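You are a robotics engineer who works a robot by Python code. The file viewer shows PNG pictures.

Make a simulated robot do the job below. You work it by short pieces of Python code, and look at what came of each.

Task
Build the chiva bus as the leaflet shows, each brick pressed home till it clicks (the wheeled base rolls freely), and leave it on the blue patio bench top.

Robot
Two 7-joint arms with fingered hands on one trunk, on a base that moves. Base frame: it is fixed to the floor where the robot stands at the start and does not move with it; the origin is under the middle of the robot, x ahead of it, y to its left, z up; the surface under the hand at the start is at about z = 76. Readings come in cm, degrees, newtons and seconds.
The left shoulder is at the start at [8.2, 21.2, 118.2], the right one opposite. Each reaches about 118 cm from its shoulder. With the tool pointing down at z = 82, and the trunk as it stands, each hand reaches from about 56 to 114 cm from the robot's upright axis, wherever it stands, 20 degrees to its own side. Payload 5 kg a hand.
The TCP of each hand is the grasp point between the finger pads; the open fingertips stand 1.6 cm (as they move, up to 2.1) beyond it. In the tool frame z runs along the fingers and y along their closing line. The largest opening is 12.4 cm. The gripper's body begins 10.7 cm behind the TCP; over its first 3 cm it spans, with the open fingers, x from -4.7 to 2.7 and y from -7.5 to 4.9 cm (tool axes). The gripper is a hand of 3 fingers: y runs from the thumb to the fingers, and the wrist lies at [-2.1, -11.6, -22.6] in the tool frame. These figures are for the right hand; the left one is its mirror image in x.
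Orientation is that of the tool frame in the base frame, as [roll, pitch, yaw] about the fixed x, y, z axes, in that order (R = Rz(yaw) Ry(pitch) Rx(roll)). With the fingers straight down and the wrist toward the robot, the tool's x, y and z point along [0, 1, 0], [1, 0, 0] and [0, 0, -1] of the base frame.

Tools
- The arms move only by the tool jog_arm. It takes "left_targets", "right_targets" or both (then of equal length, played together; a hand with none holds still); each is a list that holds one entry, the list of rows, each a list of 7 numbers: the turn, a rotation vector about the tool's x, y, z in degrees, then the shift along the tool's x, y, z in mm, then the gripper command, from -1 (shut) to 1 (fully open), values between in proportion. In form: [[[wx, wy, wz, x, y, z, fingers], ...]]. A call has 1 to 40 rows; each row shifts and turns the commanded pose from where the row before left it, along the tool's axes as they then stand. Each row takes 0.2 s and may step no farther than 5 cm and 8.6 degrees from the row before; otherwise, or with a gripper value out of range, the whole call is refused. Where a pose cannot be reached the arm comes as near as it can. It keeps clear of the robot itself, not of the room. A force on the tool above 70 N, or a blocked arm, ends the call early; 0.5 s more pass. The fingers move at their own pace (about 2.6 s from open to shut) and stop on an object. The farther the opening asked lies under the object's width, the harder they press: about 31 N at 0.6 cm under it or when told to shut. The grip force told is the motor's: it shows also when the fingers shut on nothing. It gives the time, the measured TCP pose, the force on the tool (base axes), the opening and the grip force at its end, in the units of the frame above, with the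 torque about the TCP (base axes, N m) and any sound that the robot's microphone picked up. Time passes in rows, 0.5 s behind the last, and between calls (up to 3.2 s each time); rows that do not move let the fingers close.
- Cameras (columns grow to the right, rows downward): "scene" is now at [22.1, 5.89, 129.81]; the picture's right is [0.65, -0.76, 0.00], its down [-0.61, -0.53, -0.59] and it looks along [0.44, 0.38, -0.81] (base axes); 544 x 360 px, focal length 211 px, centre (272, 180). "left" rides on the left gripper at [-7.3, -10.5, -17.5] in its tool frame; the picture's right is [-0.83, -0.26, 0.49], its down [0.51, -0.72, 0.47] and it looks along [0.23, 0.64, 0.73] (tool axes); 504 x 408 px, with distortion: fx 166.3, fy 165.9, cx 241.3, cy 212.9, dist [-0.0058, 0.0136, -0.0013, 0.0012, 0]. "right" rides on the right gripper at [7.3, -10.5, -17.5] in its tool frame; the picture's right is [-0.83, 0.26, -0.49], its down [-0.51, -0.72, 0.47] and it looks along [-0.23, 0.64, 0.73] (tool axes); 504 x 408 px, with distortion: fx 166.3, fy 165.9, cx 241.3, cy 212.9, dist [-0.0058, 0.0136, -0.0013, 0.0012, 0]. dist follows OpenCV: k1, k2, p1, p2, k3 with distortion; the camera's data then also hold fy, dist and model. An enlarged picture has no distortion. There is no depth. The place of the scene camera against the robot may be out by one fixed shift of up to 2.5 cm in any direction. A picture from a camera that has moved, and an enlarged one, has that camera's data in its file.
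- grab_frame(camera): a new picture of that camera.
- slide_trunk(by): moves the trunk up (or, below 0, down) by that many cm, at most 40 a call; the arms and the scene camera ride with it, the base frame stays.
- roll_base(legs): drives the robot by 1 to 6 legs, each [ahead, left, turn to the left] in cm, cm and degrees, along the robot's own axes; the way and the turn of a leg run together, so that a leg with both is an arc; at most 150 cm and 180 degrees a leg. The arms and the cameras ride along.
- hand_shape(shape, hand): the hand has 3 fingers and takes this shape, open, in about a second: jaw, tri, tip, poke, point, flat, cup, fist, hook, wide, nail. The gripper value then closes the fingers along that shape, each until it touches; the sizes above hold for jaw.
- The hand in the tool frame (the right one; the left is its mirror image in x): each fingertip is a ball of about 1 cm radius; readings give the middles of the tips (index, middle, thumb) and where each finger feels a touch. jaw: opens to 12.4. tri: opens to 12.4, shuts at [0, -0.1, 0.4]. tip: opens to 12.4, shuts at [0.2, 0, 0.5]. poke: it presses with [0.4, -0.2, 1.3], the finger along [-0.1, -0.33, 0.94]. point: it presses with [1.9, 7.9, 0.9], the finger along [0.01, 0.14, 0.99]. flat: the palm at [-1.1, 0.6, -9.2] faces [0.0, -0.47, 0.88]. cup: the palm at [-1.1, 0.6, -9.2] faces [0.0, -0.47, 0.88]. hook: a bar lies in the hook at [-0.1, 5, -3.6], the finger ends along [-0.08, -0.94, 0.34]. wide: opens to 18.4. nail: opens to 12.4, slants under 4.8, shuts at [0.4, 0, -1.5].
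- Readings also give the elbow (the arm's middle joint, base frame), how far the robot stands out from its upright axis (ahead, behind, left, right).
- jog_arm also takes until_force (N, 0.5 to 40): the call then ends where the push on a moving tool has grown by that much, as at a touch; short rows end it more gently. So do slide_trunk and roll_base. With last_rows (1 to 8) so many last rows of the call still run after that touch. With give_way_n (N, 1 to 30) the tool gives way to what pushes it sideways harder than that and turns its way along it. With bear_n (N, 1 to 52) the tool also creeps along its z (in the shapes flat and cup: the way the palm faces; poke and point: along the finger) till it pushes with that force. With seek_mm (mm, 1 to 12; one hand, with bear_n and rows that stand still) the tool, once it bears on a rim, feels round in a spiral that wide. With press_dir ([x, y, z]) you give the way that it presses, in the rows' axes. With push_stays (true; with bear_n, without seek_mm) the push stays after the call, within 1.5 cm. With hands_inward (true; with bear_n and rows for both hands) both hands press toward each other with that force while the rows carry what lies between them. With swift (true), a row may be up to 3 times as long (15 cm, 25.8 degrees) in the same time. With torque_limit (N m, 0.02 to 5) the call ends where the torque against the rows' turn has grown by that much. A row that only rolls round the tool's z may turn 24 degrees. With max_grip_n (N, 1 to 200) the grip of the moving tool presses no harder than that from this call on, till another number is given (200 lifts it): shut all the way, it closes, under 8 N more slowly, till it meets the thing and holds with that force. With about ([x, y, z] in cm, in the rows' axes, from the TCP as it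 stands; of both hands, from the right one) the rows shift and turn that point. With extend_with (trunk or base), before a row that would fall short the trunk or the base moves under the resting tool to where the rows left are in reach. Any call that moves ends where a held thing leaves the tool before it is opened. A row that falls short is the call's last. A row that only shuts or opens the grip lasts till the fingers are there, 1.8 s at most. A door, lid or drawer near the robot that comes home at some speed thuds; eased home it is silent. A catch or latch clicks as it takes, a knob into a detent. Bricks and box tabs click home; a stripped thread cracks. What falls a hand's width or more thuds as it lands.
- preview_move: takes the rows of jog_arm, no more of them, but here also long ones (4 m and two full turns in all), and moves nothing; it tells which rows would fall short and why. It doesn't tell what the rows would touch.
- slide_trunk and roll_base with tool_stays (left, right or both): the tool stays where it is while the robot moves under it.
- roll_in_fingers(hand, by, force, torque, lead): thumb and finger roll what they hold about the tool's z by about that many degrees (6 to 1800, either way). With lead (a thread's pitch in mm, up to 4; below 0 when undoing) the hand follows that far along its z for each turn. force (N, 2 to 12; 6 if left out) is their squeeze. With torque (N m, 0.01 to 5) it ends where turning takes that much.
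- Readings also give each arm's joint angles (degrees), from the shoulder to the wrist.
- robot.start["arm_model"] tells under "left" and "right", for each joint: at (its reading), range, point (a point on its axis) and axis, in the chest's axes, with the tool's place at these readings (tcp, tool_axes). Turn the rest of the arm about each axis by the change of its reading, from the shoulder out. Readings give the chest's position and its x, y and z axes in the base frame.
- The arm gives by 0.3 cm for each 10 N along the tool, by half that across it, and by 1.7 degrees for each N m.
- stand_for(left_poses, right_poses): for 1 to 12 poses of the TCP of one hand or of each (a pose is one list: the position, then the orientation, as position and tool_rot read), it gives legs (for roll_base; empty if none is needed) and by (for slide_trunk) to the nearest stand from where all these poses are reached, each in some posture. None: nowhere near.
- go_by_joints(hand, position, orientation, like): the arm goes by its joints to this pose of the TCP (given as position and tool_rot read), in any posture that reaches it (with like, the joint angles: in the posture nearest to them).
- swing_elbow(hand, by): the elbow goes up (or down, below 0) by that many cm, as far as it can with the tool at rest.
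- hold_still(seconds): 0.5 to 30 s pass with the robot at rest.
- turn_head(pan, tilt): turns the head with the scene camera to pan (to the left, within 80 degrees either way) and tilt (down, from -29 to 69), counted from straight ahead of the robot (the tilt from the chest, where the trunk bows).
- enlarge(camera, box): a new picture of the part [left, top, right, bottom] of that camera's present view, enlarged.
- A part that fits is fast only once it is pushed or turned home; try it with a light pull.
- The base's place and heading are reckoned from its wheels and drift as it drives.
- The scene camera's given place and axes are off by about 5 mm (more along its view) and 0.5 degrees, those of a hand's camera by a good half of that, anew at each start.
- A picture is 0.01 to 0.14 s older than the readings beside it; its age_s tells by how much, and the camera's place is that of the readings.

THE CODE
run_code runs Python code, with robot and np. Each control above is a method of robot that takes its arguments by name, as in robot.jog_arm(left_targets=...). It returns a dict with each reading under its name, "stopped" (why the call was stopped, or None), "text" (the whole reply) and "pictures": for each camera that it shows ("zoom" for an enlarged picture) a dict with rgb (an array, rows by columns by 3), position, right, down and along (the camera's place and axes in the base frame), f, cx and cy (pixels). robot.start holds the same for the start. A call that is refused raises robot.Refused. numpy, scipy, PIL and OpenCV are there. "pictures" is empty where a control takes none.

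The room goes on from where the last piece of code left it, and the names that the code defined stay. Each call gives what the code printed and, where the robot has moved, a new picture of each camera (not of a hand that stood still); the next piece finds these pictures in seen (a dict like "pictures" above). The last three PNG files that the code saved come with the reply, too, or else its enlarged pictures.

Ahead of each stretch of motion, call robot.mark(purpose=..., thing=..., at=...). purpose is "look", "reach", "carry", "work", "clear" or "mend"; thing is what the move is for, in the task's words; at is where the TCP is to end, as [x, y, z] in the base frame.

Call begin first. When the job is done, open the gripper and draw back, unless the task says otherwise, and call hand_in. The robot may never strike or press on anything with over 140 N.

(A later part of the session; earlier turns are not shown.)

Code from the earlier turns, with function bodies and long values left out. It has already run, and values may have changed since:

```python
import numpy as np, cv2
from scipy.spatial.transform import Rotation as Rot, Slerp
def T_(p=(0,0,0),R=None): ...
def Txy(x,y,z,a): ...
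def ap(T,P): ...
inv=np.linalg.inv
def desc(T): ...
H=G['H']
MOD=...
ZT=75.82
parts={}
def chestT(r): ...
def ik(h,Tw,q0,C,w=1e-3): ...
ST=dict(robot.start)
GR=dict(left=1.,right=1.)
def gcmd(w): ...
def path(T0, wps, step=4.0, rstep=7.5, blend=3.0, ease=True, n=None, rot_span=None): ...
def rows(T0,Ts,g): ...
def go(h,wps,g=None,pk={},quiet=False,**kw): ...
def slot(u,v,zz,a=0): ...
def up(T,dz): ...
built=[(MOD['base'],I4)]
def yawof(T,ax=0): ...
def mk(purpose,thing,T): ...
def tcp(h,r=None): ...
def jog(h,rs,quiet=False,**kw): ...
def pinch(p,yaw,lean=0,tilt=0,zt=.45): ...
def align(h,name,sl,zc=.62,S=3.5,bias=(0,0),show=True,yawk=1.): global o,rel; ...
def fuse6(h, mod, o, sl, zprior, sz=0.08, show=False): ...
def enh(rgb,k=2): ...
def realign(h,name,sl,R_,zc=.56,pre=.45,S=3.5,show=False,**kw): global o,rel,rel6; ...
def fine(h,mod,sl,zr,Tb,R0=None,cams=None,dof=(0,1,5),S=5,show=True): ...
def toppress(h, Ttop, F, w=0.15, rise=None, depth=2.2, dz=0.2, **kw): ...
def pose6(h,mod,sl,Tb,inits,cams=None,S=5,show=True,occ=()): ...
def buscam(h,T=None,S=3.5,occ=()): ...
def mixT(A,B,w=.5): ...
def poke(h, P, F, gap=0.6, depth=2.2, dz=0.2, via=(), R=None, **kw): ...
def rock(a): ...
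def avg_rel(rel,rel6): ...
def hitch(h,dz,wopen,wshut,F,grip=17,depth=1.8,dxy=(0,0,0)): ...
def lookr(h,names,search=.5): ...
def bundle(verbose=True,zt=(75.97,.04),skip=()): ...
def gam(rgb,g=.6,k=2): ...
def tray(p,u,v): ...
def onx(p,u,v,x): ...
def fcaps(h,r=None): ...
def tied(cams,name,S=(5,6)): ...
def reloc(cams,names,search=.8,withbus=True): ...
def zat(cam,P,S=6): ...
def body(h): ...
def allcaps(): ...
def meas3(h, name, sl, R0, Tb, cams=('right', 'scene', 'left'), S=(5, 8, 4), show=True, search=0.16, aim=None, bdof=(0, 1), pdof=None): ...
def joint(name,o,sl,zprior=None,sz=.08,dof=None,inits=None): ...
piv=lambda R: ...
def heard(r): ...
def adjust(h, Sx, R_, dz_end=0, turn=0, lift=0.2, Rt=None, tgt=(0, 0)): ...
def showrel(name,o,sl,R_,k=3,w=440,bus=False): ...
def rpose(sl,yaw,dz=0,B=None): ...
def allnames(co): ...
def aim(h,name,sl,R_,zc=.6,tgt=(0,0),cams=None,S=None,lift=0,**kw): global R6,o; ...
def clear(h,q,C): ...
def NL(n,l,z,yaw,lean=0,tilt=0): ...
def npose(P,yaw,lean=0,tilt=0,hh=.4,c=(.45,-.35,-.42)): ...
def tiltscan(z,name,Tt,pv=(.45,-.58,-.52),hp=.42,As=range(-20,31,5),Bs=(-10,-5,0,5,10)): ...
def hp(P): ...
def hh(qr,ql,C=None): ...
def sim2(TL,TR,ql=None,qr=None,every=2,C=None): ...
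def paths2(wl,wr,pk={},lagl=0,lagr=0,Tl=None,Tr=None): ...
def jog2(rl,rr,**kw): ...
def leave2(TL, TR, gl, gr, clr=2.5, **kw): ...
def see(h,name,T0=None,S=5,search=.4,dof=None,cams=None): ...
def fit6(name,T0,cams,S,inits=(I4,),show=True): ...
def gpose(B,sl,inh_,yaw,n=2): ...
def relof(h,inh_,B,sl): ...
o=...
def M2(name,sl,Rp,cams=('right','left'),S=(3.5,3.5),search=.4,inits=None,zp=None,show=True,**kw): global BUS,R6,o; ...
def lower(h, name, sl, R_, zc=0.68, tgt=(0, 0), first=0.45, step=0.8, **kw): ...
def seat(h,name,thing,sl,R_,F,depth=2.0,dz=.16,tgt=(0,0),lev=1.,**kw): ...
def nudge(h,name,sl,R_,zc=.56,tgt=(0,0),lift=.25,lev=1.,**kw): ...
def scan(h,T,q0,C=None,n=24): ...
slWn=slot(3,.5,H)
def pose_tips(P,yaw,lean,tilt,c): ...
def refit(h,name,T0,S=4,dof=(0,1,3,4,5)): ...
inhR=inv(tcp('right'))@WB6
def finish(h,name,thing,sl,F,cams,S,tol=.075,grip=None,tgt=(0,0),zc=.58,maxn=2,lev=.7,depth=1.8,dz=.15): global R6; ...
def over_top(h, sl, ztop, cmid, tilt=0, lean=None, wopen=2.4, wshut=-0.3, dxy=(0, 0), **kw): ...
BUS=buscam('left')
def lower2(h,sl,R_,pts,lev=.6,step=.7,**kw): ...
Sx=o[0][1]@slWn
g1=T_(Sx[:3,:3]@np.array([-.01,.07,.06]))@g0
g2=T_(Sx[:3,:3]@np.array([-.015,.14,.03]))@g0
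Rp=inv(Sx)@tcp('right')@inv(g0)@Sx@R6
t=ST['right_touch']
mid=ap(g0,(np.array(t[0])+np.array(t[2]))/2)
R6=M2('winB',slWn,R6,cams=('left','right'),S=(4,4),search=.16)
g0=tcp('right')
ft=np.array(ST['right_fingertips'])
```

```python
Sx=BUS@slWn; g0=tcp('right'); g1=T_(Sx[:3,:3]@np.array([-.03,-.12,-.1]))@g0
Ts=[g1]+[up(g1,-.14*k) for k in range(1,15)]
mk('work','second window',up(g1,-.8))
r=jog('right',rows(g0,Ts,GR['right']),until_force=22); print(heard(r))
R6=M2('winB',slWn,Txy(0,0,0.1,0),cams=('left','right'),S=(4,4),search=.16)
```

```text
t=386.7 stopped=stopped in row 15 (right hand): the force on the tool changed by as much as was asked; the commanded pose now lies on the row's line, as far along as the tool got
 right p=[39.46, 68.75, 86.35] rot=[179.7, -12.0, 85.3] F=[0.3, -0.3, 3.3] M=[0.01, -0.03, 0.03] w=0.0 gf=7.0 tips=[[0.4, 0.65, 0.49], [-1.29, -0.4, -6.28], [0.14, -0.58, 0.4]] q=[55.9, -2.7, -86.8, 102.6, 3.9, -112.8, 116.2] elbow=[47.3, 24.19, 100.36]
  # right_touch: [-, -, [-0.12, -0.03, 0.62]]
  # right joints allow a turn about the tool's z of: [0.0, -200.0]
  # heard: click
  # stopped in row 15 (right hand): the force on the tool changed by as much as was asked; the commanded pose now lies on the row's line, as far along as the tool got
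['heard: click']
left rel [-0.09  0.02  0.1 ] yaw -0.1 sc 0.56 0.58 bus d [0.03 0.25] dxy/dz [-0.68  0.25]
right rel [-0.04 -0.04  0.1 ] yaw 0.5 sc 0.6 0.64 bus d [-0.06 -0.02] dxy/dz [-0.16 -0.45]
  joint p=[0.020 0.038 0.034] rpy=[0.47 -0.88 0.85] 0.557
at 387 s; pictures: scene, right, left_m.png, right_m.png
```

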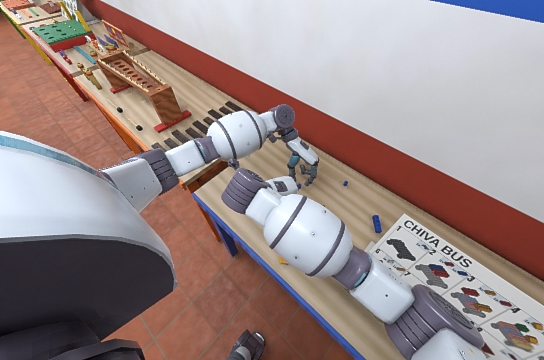

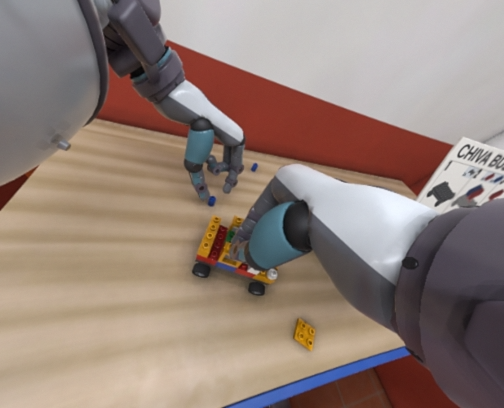

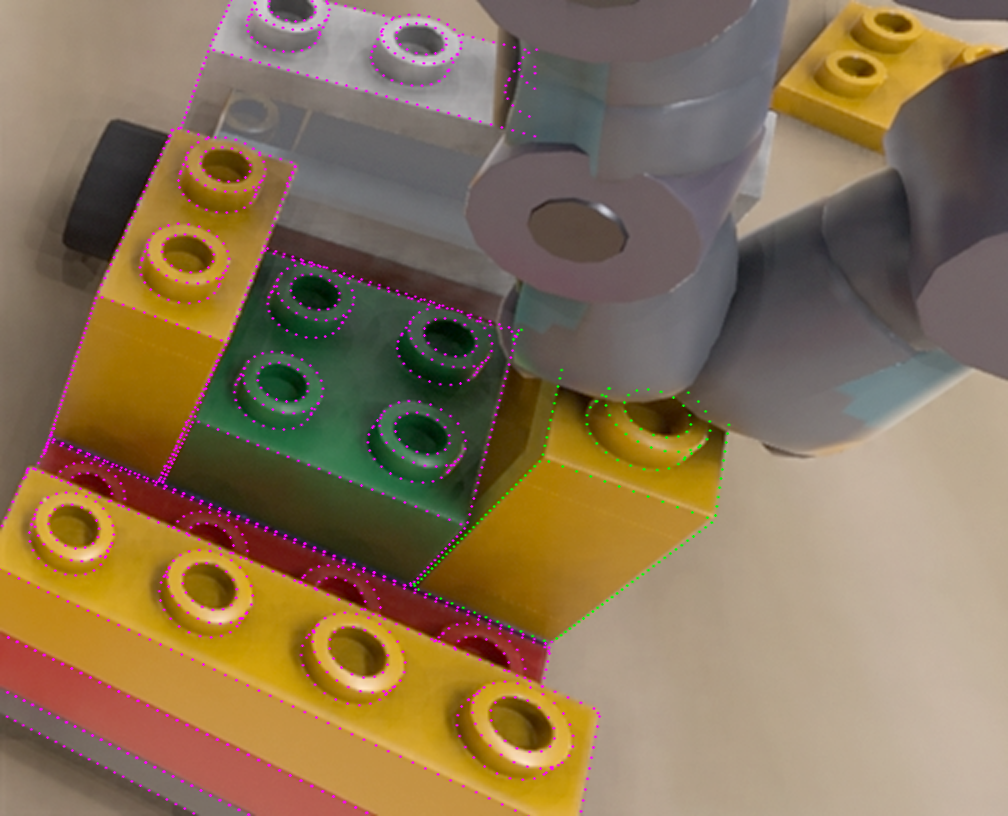

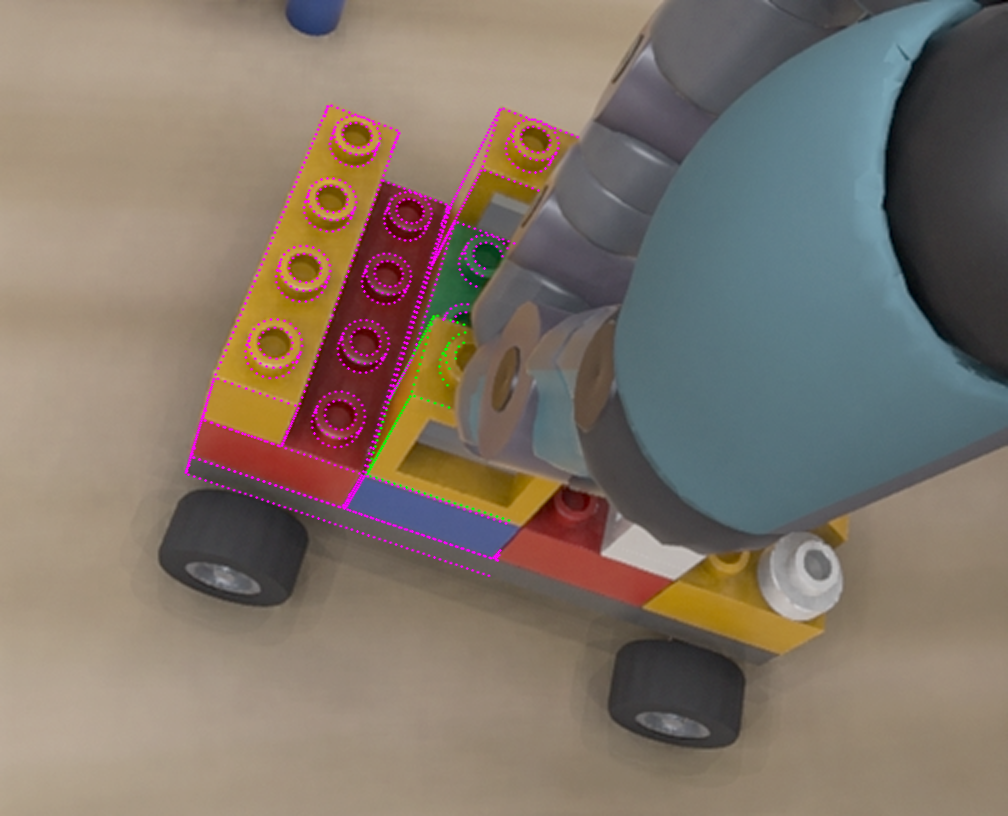

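```python
built.append((MOD['win'],slWn))
slRn=slot(.5,.5,2*H); slRf=slot(.5,3.5,2*H)
C=chestT(ST); qr=np.array(ST['right_joint angles']); ql=np.array(ST['left_joint angles'])
BR=o[1][1].copy(); print(desc(BUS),desc(BR))
Pw=(BR@slot(5.5,2,3*H-.7))[:3,3]; print(Pw)
for yr,lr in((-1.3,12),(-1.3,18),(-1.3,25)):
    GH=pinch(Pw,yr,lr,0); q,e,_=ik('right',GH,qr,C); print('R',lr,np.round(q),round(e,2),clear('right',q,C))
    for yl,ll in((-42,-20),(-42,-28)):
        out=[]
        for sl in(slRn,slRf):
            for dz in(0,4):
                Gl=pinch((BUS@sl)[:3,3]+[0,0,1.5+dz],yl,ll,0); q2,e2,_=ik('left',Gl,ql,C); out.append((round(e2,2),hh(q,q2)))
        print('   ',yl,ll,out)
```

```text
p=[42.044 67.380 79.174] rpy=[0.00 0.00 -91.30] p=[41.950 67.108 79.174] rpy=[0.00 0.00 -91.37]
[41.89254827 64.70886576 84.23440505]
R 12 [  57.    4.  -88.  108.    5. -108.  115.] 0.0 (7.1, 'leaflet/el')
    -42 -20 [(np.float64(0.0), (5.4, 'hand/hand')), (np.float64(0.0), (5.2, 'hand/hand')), (np.float64(0.0), (5.5, 'hand/hand')), (np.float64(0.0), (6.1, 'hand/hand'))]
    -42 -28 [(np.float64(0.0), (5.7, 'hand/hand')), (np.float64(0.0), (5.6, 'hand/hand')), (np.float64(0.0), (6.0, 'hand/hand')), (np.float64(0.0), (6.6, 'hand/hand'))]
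R 18 [  55.    7.  -88.  110.    1. -104.  118.] 0.0 (7.4, 'leaflet/el')
    -42 -20 [(np.float64(0.0), (5.8, 'hand/hand')), (np.float64(0.0), (6.1, 'hand/hand')), (np.float64(0.0), (5.9, 'hand/hand')), (np.float64(0.0), (6.9, 'hand/hand'))]
    -42 -28 [(np.float64(0.0), (6.1, 'hand/hand')), (np.float64(0.0), (6.5, 'hand/hand')), (np.float64(0.0), (6.4, 'hand/hand')), (np.float64(0.0), (7.2, 'hand/hand'))]
R 25 [ 54.  10. -89. 112.  -3. -99. 122.] 0.0 (7.8, 'leaflet/el')
    -42 -20 [(np.float64(0.0), (6.3, 'hand/hand')), (np.float64(0.0), (7.1, 'hand/hand')), (np.float64(0.0), (6.4, 'hand/hand')), (np.float64(0.0), (7.4, 'hand/hand'))]
    -42 -28 [(np.float64(0.0), (6.6, 'hand/hand')), (np.float64(0.0), (7.5, 'hand/hand')), (np.float64(0.0), (6.9, 'hand/hand')), (np.float64(0.0), (7.8, 'hand/hand'))]
at 387 s; pictures: none, as the robot has not moved
```

```python
CL=(-.17,-.1,.43); CR=(.17,-.1,.4)
PA=np.array([53.21,75.17,ZT]); parts['rbA'][1]=T_(PA)
GA=pose_tips(PA+[0,0,1.55],-42,-20,0,CL)
GH=pose_tips(Pw,-1.3,16,0,CR); gr=tcp('right'); gl=tcp('left')
TR=path(gr,[up(gr,1.6),up(GH,3.8),GH],step=1.0,rstep=4,blend=.8); n=len(TR); print(n,[np.round(T[:3,3],1) for T in TR])
gR=np.array([GR['right']]+[gcmd(8.4)]*(n-1))
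# time for the fingers to open before they go down beside the windscreen
i0=max(i for i,T in enumerate(TR) if T[2,3]>87.3); print(i0)
TL=path(gl,[GA],n=n)
sim2(TL,TR,every=4)
```

```text
12 [array([39.6, 68.5, 87. ]), array([39.7, 68.4, 87.8]), array([40. , 67.8, 88.1]), array([40.5, 67. , 88.2]), array([41. , 66.1, 88.3]), array([41.5, 65.3, 88.3]), array([41.9, 64.6, 88.2]), array([42. , 64.4, 87.5]), array([42. , 64.4, 86.5]), array([42. , 64.4, 85.5]), array([42. , 64.4, 84.9]), array([42. , 64.4, 84.6])]
7
0 [53. 75. 81.] [40. 68. 87.] e 0.0 0.0 [(12.9, 'bench/hand'), (7.6, 'leaflet/el'), (4.7, 'cam/fa')]
4 [53. 75. 80.] [41. 66. 88.] e 0.0 0.0 [(11.7, 'bench/hand'), (5.4, 'leaflet/el'), (8.3, 'cam/fa')]
8 [53. 75. 78.] [42. 64. 87.] e 0.0 0.0 [(10.6, 'bench/hand'), (5.6, 'leaflet/el'), (10.2, 'cam/fa')]
11 [53. 75. 78.] [42. 64. 85.] e 0.0 0.0 [(10.0, 'bench/hand'), (5.7, 'leaflet/el'), (9.9, 'cam/fa')]
worst [(10.0, 'bench/hand'), (5.1, 'leaflet/el'), (4.7, 'cam/fa')] [ 38.  42. -28.  80.  88. -78. -50.] [  76.    4. -106.  109.   22. -101.  139.]
at 387 s; pictures: none, as the robot has not moved
```

```python
TR=path(gr,[up(gr,1.6),up(GH,3.8),GH],step=.72,rstep=4,blend=.8); n=len(TR)
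gR=np.array([GR['right']]+[gcmd(8.3)]*(n-1)); print(n,max(i for i,T in enumerate(TR) if T[2,3]>87.3))
TL=path(gl,[GA],n=n)
mk('reach','first blue round brick and the bus',GA)
r=jog2(rows(gl,TL,GR['left']),rows(gr,TR,gR),until_force=6)
print(clear('right',ST['right_joint angles'],chestT(ST)))
Ta=see('left','rbA',cams=['left','right'],S=5)
BR=buscam('right',BR)
g=tcp('left'); print('rb in tool',ap(inv(g),Ta[:3,3]+[0,0,1.55]))
g=tcp('right'); print(np.round([ap(inv(BR@slot(5.5,2,3*H))@g,np.array(f)) for f in ST['right_fingertips']],2))
```

```text
16 10
t=391.2 stopped=None
 left p=[53.46, 75.39, 77.78] rot=[179.9, 20.1, 48.1] F=[-0.4, 0.0, 0.2] M=[0.01, -0.02, 0.03] w=3.13 gf=0.1 tips=[[-0.22, 2.63, 0.51], [1.23, -0.34, -5.71], [0.04, -2.66, 0.42]] q=[37.2, 42.1, -28.2, 80.0, 88.1, -78.0, -49.5] elbow=[8.11, 80.73, 103.25]
 right p=[41.85, 64.56, 84.25] rot=[-179.9, -15.9, 88.5] F=[0.1, -0.2, 0.5] M=[0.01, 0.04, 0.01] w=8.35 gf=0.0 tips=[[-0.07, 5.08, 0.55], [-1.31, -0.43, -5.71], [-0.09, -5.2, 0.39]] q=[54.7, 6.0, -87.5, 109.0, 2.1, -105.4, 116.2] elbow=[49.34, 16.98, 99.44]
  # left joints allow a turn about the tool's z of: [130.0, -200.0]
  # right joints allow a turn about the tool's z of: [20.0, -360.0]
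(7.5, 'leaflet/el')
left rbA p=[53.067 75.086 75.971] rpy=[0.00 0.00 0.00] 0.66 d [-0.14 -0.08] | free z: 0.23
right rbA p=[53.016 74.928 75.971] rpy=[0.00 0.00 0.00] 0.72 d [-0.19 -0.24] | free z: -0.56
bus right p=[41.864 67.064 79.174] rpy=[0.00 0.00 -91.45] 0.62
rb in tool [-0.20496492 -0.10651718  0.43956391]
[[ 0.19  5.22 -1.31]
 [ 3.1  -0.27  4.39]
 [ 0.27 -5.06 -1.13]]
at 391 s; pictures: scene, right, left, left_m.png, right_m.png
```

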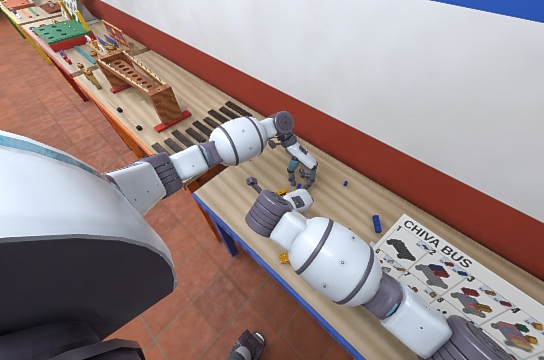

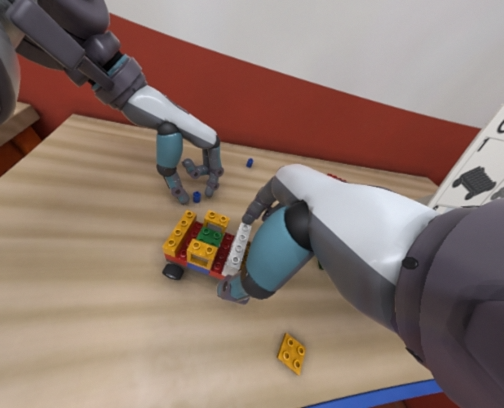

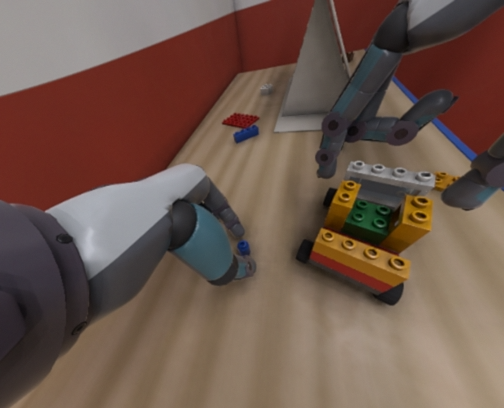

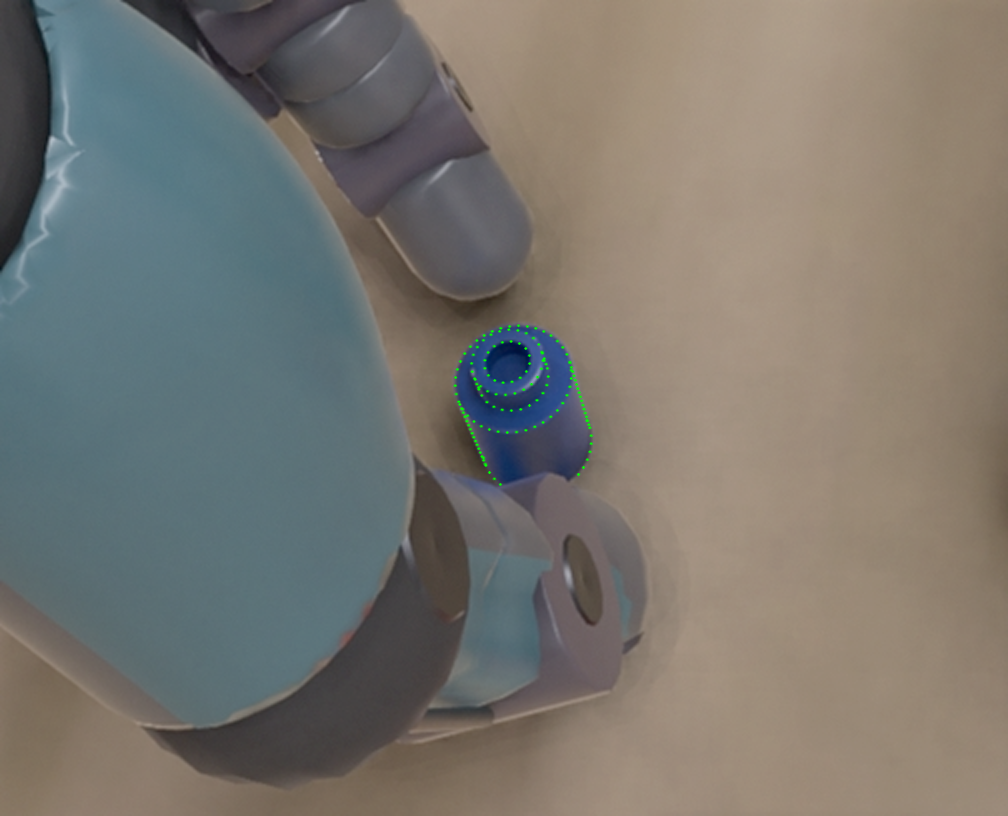

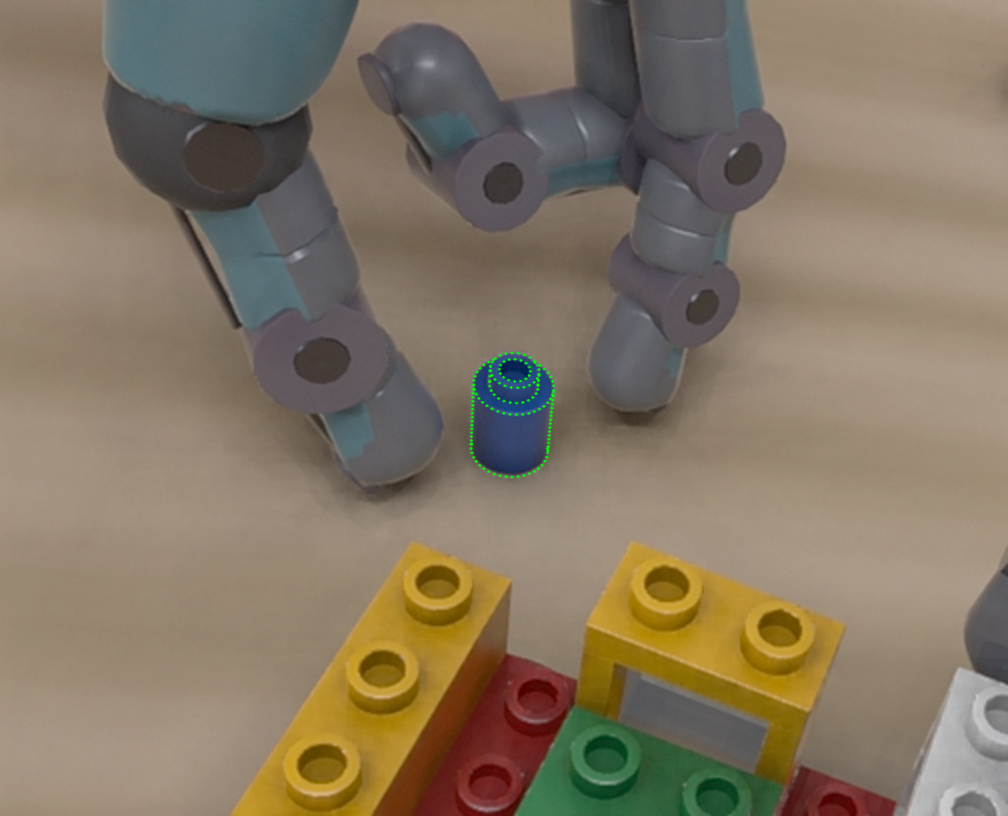

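```python
mk('reach','first blue round brick and the bus',tcp('left'))
r=jog2([[0,0,0,0,0,0,gcmd(0.1)]]*2,[[0,0,0,0,0,0,gcmd(5.0)]]*2,max_grip_n=15)
Ta=see('left','rbA',T0=Ta,cams=['left','right'],S=5)
BR=buscam('right',BR); BUS=buscam('left')
inhL=inv(tcp('left'))@Ta; print(desc(inhL))
```

```text
t=393.1 stopped=None
 left p=[53.45, 75.41, 77.8] rot=[179.9, 20.1, 48.1] F=[0.6, 0.9, 0.1] M=[-0.02, 0.02, 0.0] w=1.27 gf=15.0 tips=[[-0.29, 1.62, 0.58], [1.2, -0.42, -6.69], [0.05, -1.48, 0.24]] q=[37.2, 42.1, -28.2, 80.0, 88.1, -78.0, -49.5] elbow=[8.11, 80.73, 103.25]
 right p=[41.83, 64.57, 84.24] rot=[-179.8, -15.9, 88.5] F=[-0.5, 0.6, -0.6] M=[0.03, 0.01, -0.03] w=5.76 gf=14.9 tips=[[0.07, 3.89, 0.55], [-1.28, -0.42, -7.0], [-0.02, -3.93, 0.4]] q=[54.7, 6.0, -87.5, 109.0, 2.1, -105.4, 116.2] elbow=[49.34, 16.98, 99.44]
  # left_touch: [[-0.17, 0.92, 0.39], -, [-0.17, -0.69, 0.35]]
  # right_touch: [[-0.02, 3.3, 0.46], -, [-0.06, -3.1, 0.31]]
  # left joints allow a turn about the tool's z of: [130.0, -200.0]
  # right joints allow a turn about the tool's z of: [20.0, -360.0]
left rbA p=[53.266 74.889 75.971] rpy=[0.00 0.00 0.00] 0.62 d [ 0.2 -0.2] | free z: 0.06
right rbA p=[53.243 74.791 75.971] rpy=[0.00 0.00 0.00] 0.66 d [ 0.18 -0.3 ] | free z: -0.49
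bus right p=[41.893 67.018 79.174] rpy=[0.00 0.00 -91.27] 0.63
bus left p=[41.917 67.128 79.174] rpy=[0.00 0.00 -91.24] 0.68
p=[0.315 0.190 1.925] rpy=[-164.52 13.09 50.02]
at 393 s; pictures: scene, right, left, left_m.png, right_m.png
```

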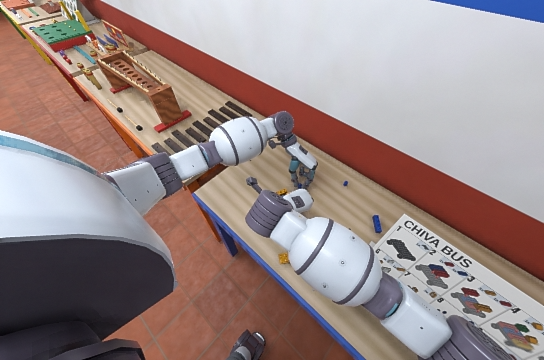

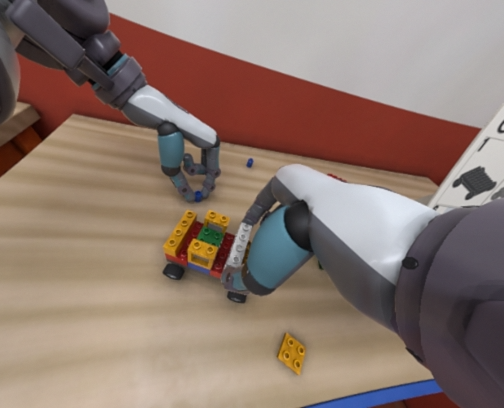

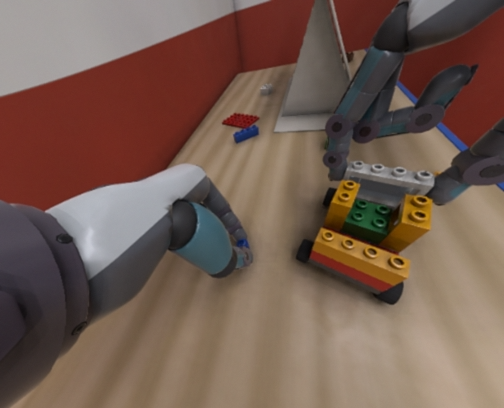

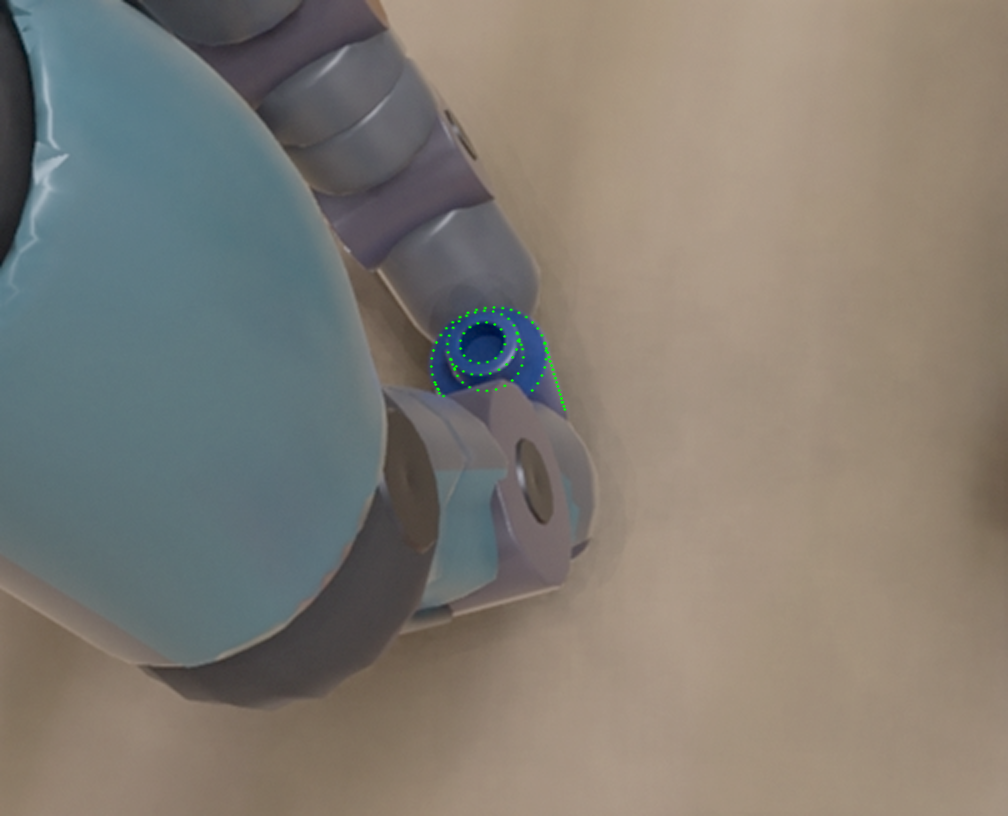

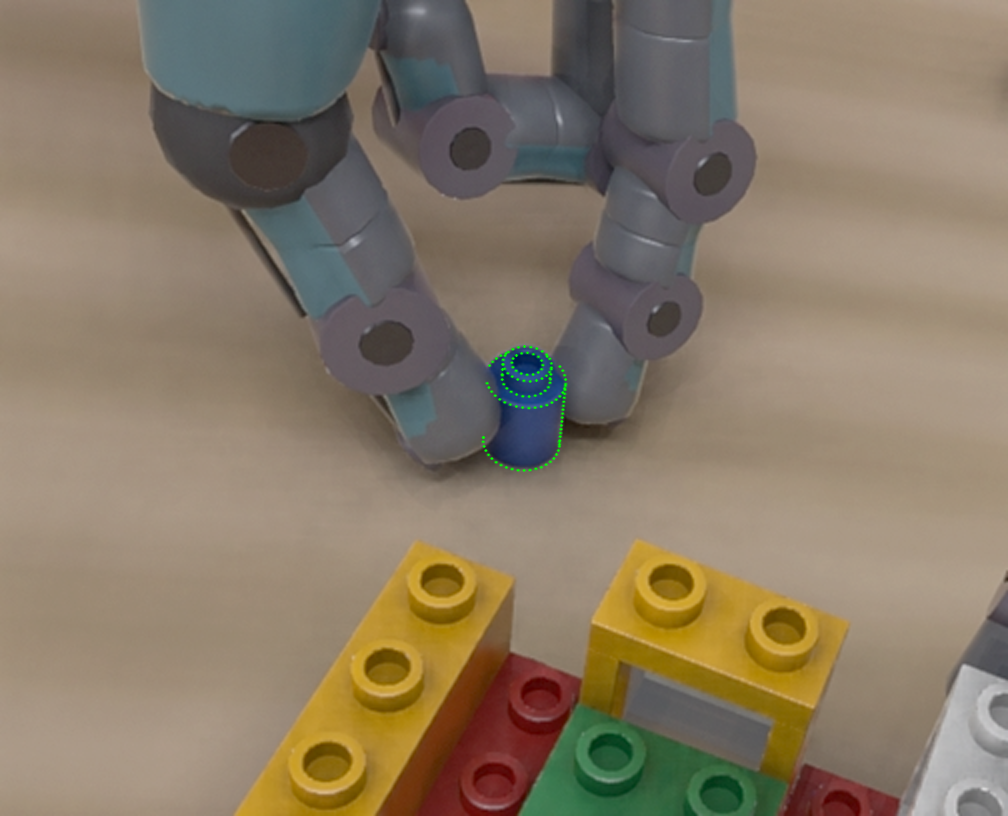

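```python
def gposeR(B,sl,inh_,yaw):
    g=(B@sl)@inv(inh_); return (B@sl)@Txy(0,0,0,yaw-yawof(g,1))@inv(inh_)
GF=gposeR(BUS,slRf,inhL,-42); print(desc(GF),yawof(GF,1))
gl=tcp('left'); W=[up(gl,7),up(GF,3.2),up(GF,1.6)]
mk('carry','first blue round brick',GF)
r=go('left',W,pk=dict(step=2.5,blend=2.5))
Rp=inv(BUS@slRf)@tcp('left')@inhL; Rp=T_(Rp[:3,3]); print(desc(Rp))
R6=M2('rbA',slRf,Rp,cams=('left','right'),S=(4.5,4.5),search=.32)
```

```text
p=[44.537 73.080 84.929] rpy=[179.74 20.16 47.91] -41.99999999999999
t=395.4 stopped=None
 left p=[44.62, 73.07, 86.49] rot=[179.9, 19.9, 47.7] F=[0.8, 0.4, 0.9] M=[-0.04, 0.02, 0.0] w=1.27 gf=14.6 tips=[[-0.29, 1.62, 0.58], [1.25, -0.38, -7.14], [0.05, -1.48, 0.24]] q=[26.3, 53.5, -20.9, 100.7, 93.2, -77.2, -40.5] elbow=[-1.87, 84.22, 106.98]
  # left_touch: [[-0.14, 0.9, 0.34], -, [-0.08, -0.64, 0.3]]
  # right_touch: [[-0.02, 3.32, 0.53], -, [0.09, -3.11, 0.34]]
  # left joints allow a turn about the tool's z of: [150.0, -100.0]
p=[-0.094 0.025 1.627] rpy=[0.00 0.00 0.00]
left rel [-0.13 -0.02  1.63] yaw 0.0 sc 0.67 0.65 bus d [ 0.05 -0.03] dxy/dz [-0.34 -0.42]
right rel [-0.06 -0.09  1.63] yaw 0.0 sc 0.65 0.55 bus d [-0.  -0.1] dxy/dz [ 0.34 -0.72]
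  joint p=[-0.096 0.042 1.522] rpy=[1.16 0.13 0.00] 0.692
at 395 s; pictures: scene, left, left_m.png, right_m.png
```

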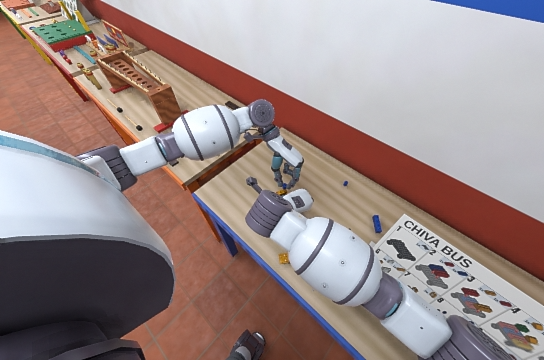

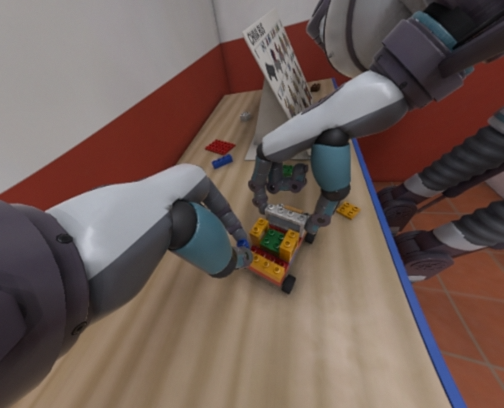

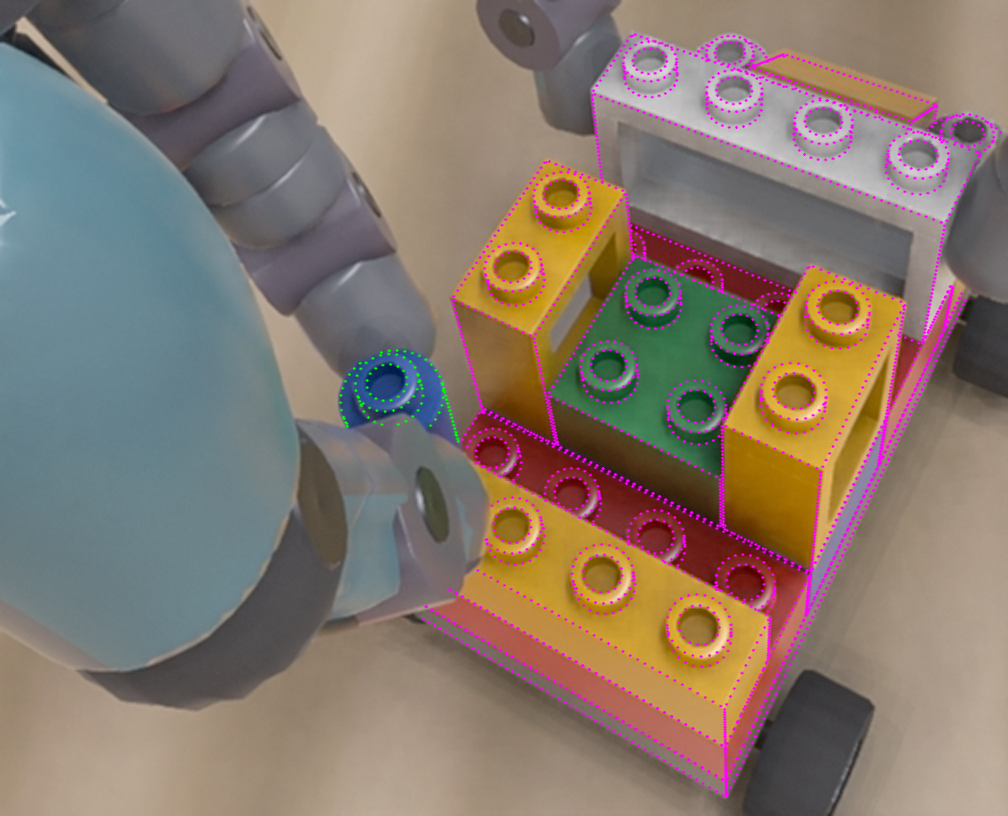

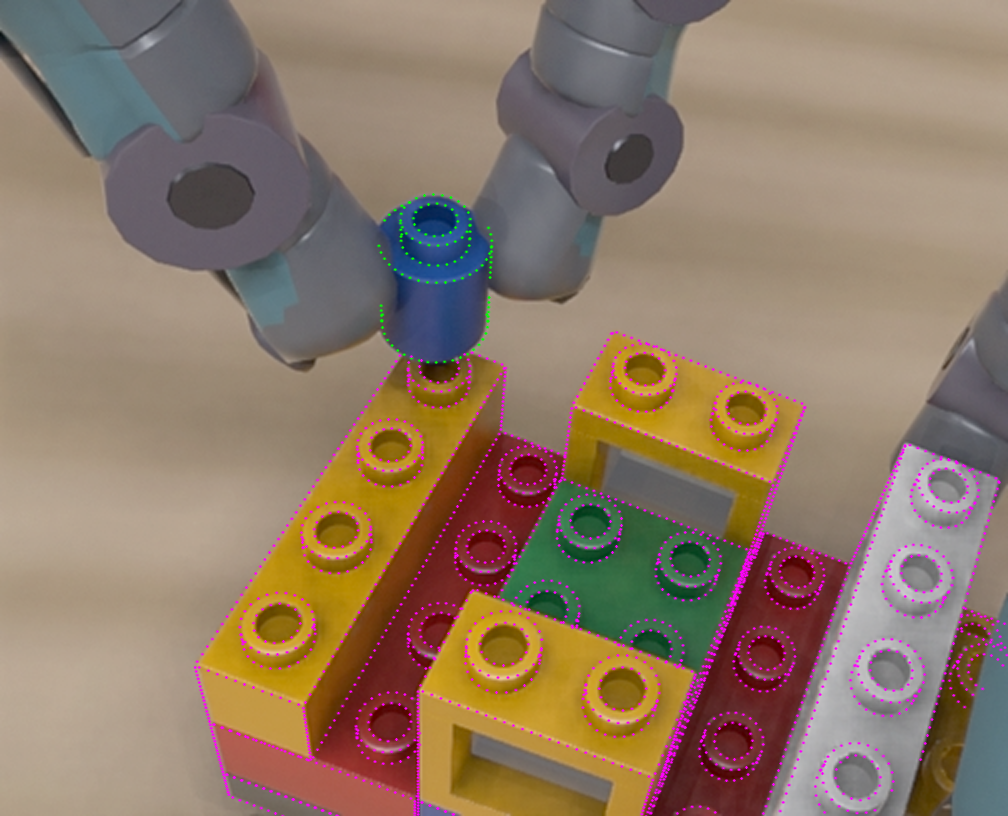

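```python
R6l=T_(R6[:3,3],Rot.from_rotvec(Rot.from_matrix(R6[:3,:3]).as_rotvec()*.4).as_matrix())
Rp=lower('left','rbA',slRf,R6l,zc=.62,step=.5)
R6=M2('rbA',slRf,T_(Rp[:3,3]),cams=('left','right'),S=(5,5.5),search=.16)
```

```text
t=396.6 stopped=None
 left p=[44.55, 72.99, 85.58] rot=[-179.9, 20.5, 47.9] F=[-0.2, 0.0, 0.3] M=[0.02, -0.04, 0.02] w=1.16 gf=15.4 tips=[[-0.29, 1.62, 0.58], [1.21, -0.24, -7.09], [0.05, -1.48, 0.24]] q=[26.4, 53.0, -21.4, 100.0, 92.9, -77.3, -40.6] elbow=[-1.51, 83.8, 107.05]
  # left_touch: [[-0.16, 0.87, 0.49], -, [-0.16, -0.61, 0.36]]
  # right_touch: [[-0.04, 3.3, 0.56], -, [-0.05, -3.1, 0.25]]
  # left joints allow a turn about the tool's z of: [150.0, -90.0]
  by arm p=[-0.003 -0.064 0.552] rpy=[-0.29 -0.12 -0.01]
left rel [ 0.14 -0.06  0.55] yaw 0.0 sc 0.63 0.61 bus d [-0.02  0.11] dxy/dz [-0.34 -0.41]
right rel [-0.03 -0.02  0.55] yaw 0.0 sc 0.7 0.45 bus d [-0.08 -0.08] dxy/dz [ 0.32 -0.68]
  joint p=[0.032 -0.162 0.750] rpy=[-0.27 0.10 -0.00] 0.69
at 397 s; pictures: scene, left, left_m.png, right_m.png
```

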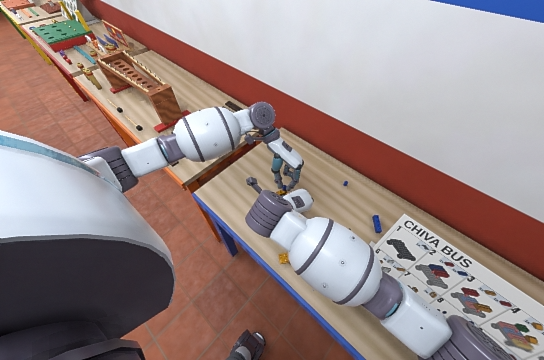

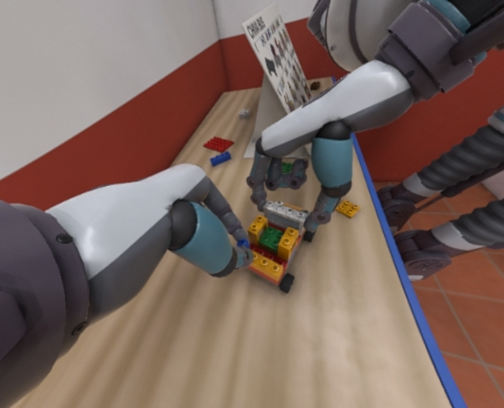

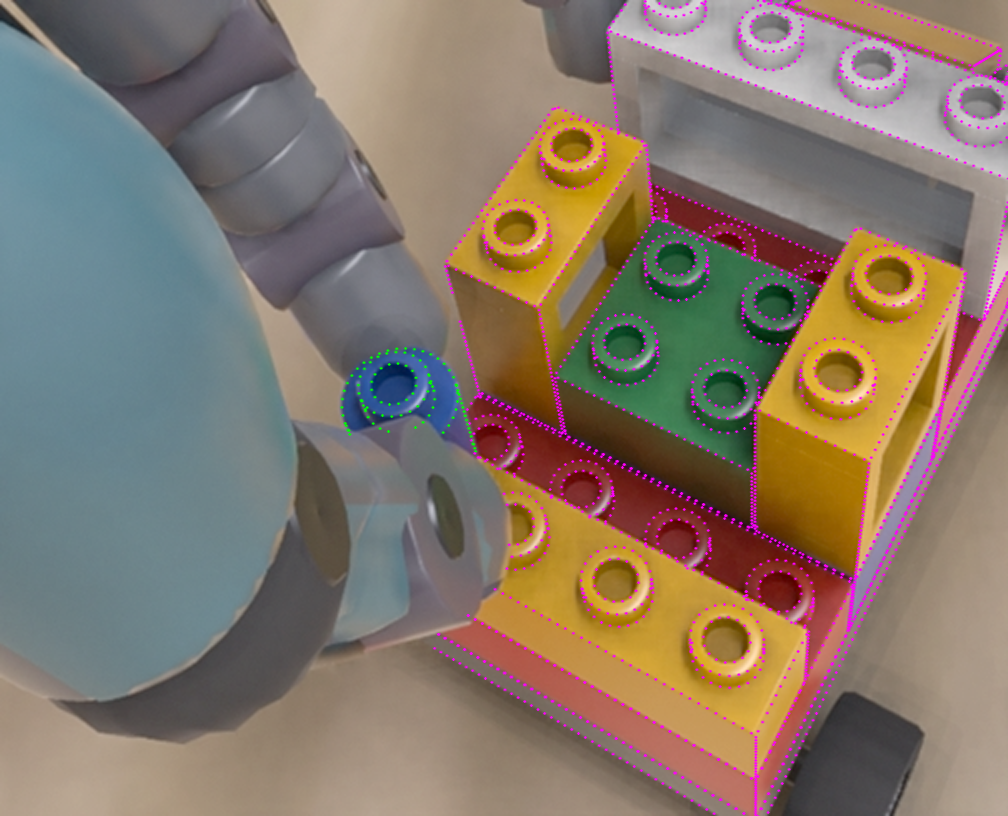

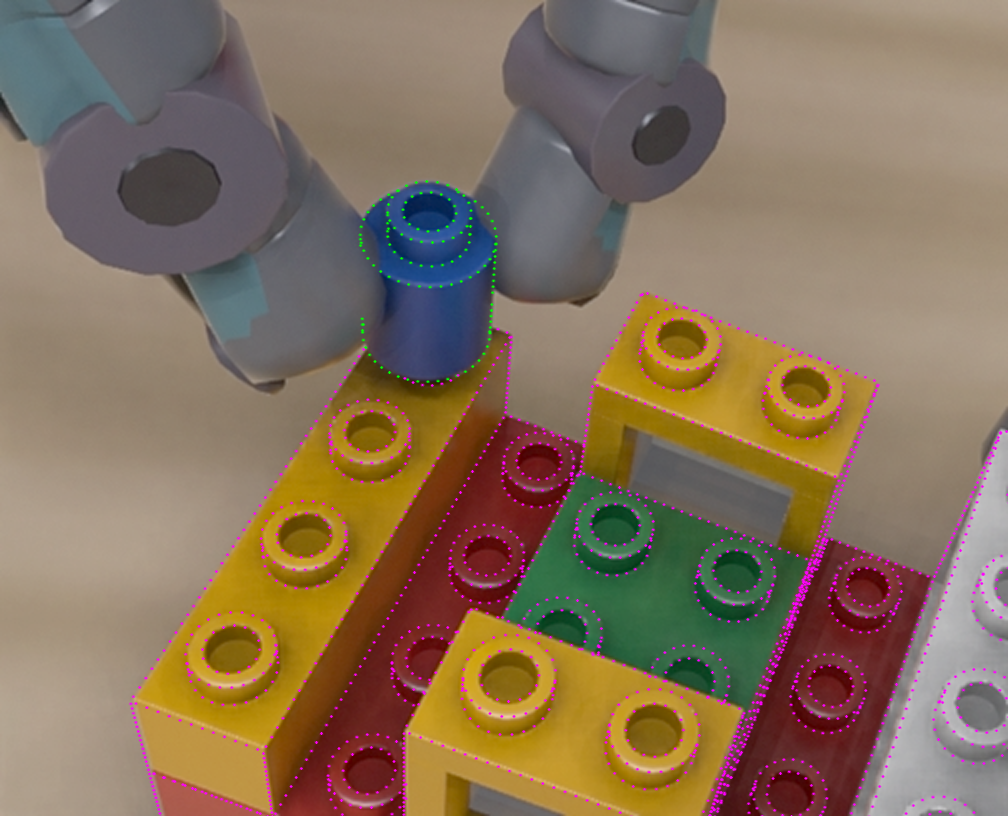

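```python
def shift(h,sl,d,**kw):
    Sx=BUS@sl; g0=tcp(h); g1=T_(Sx[:3,:3]@np.array(d,float))@g0
    r=jog(h,rows(g0,[T_(Sx[:3,:3]@np.array(d,float)*[.7,.7,.4])@g0,g1],GR[h]),**kw)
    dd=Sx[:3,:3].T@(tcp(h)[:3,3]-g0[:3,3]); print('  moved',np.round(dd,2)); return dd
dd=shift('left',slRf,(-.03,.14,-.18))
R6=M2('rbA',slRf,T_(R6[:3,3]+dd),cams=('left','right'),S=(5,5.5),search=.16,show=False); showrel('rbA',o,slRf,R6,bus=False)
print('z by pick',(inv(BUS@slRf)@tcp('left')@inhL)[:3,3])
```

```text
t=397.3 stopped=None
 left p=[44.72, 73.0, 85.52] rot=[-179.9, 20.5, 47.9] F=[-0.1, -0.7, 0.4] M=[0.01, 0.02, -0.03] w=1.16 gf=14.8 tips=[[-0.29, 1.62, 0.58], [1.21, -0.24, -7.09], [0.05, -1.48, 0.24]] q=[26.5, 52.9, -21.5, 99.8, 92.8, -77.3, -40.7] elbow=[-1.7, 84.22, 106.76]
  # left_touch: [[-0.19, 0.88, 0.51], -, [-0.17, -0.66, 0.4]]
  # right_touch: [[0.01, 3.34, 0.46], -, [-0.05, -3.13, 0.3]]
  # left joints allow a turn about the tool's z of: [150.0, -90.0]
  moved [ 0.07  0.1  -0.14]
left rel [ 0.07 -0.07  0.61] yaw 0.0 sc 0.63 0.59 bus d [ 0.02 -0.07] dxy/dz [-0.34 -0.41]
right rel [ 0.06 -0.08  0.61] yaw 0.0 sc 0.69 0.44 bus d [-0.06 -0.18] dxy/dz [ 0.32 -0.68]
  joint p=[0.071 -0.094 0.610] rpy=[-0.54 -0.06 -0.00] 0.692
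z by pick [ 0.09592284 -0.01127936  0.51846604]
at 397 s; pictures: scene, a.png
```

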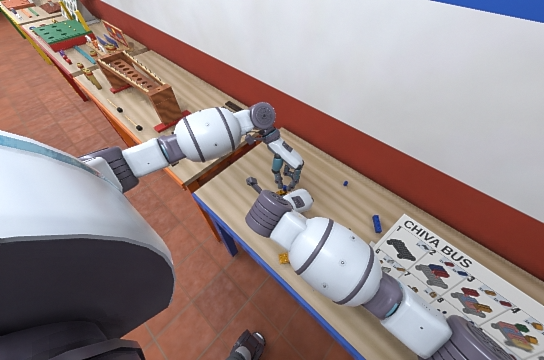

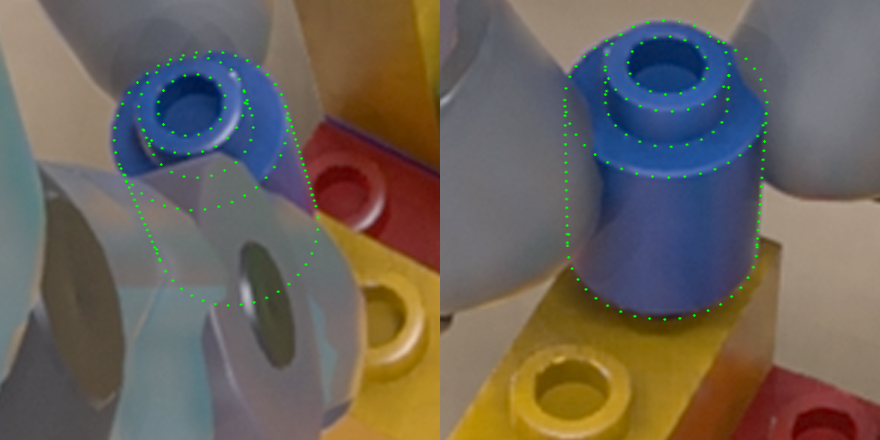

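```python
def touch(h,sl,d,F=3,n=7,dz=.08,**kw):
    Sx=BUS@sl; g0=tcp(h); g1=T_(Sx[:3,:3]@np.array(d,float))@g0
    r=jog(h,rows(g0,[g1]+[up(g1,-dz*k) for k in range(1,n+1)],GR[h]),until_force=F,**kw); print(heard(r))
    dd=Sx[:3,:3].T@(tcp(h)[:3,3]-g0[:3,3]); print('  moved',np.round(dd,2)); return dd
mk('work','first blue round brick',GF)
dd=touch('left',slRf,(-.07,.07,-.03))
R6=M2('rbA',slRf,T_(R6[:3,3]+dd),cams=('left','right'),S=(5,5.5),search=.16,show=False); showrel('rbA',o,slRf,R6,bus=False)
```

```text
t=399.4 stopped=stopped in row 8 (left hand): the force on the tool changed by as much as was asked; the commanded pose now lies on the row's line, as far along as the tool got
 left p=[44.86, 73.02, 85.06] rot=[-179.9, 20.5, 47.8] F=[-0.9, -0.3, 0.6] M=[-0.01, 0.02, -0.03] w=1.16 gf=15.2 tips=[[-0.29, 1.62, 0.58], [1.21, -0.24, -7.09], [-0.08, -1.41, 0.31]] q=[26.6, 52.6, -21.7, 99.3, 92.6, -77.3, -41.1] elbow=[-1.09, 83.92, 106.66]
  # left_touch: [[-0.24, 0.86, 0.52], -, [-0.07, -0.51, 0.44]]
  # right_touch: [[0.04, 3.29, 0.49], -, [0.03, -3.11, 0.34]]
  # left joints allow a turn about the tool's z of: [140.0, -90.0]
  # stopped in row 8 (left hand): the force on the tool changed by as much as was asked; the commanded pose now lies on the row's line, as far along as the tool got
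[]
  moved [-0.26  0.27 -0.26]
left rel [-0.06  0.04  0.35] yaw 0.0 sc 0.65 0.6 bus d [0.15 0.14] dxy/dz [-0.34 -0.41]
right rel [ 0.02 -0.03  0.35] yaw 0.0 sc 0.66 0.45 bus d [-0.08 -0.12] dxy/dz [ 0.32 -0.67]
  joint p=[-0.016 0.026 0.228] rpy=[-1.13 -0.10 -0.00] 0.705
at 399 s; pictures: scene, left, a.png
```

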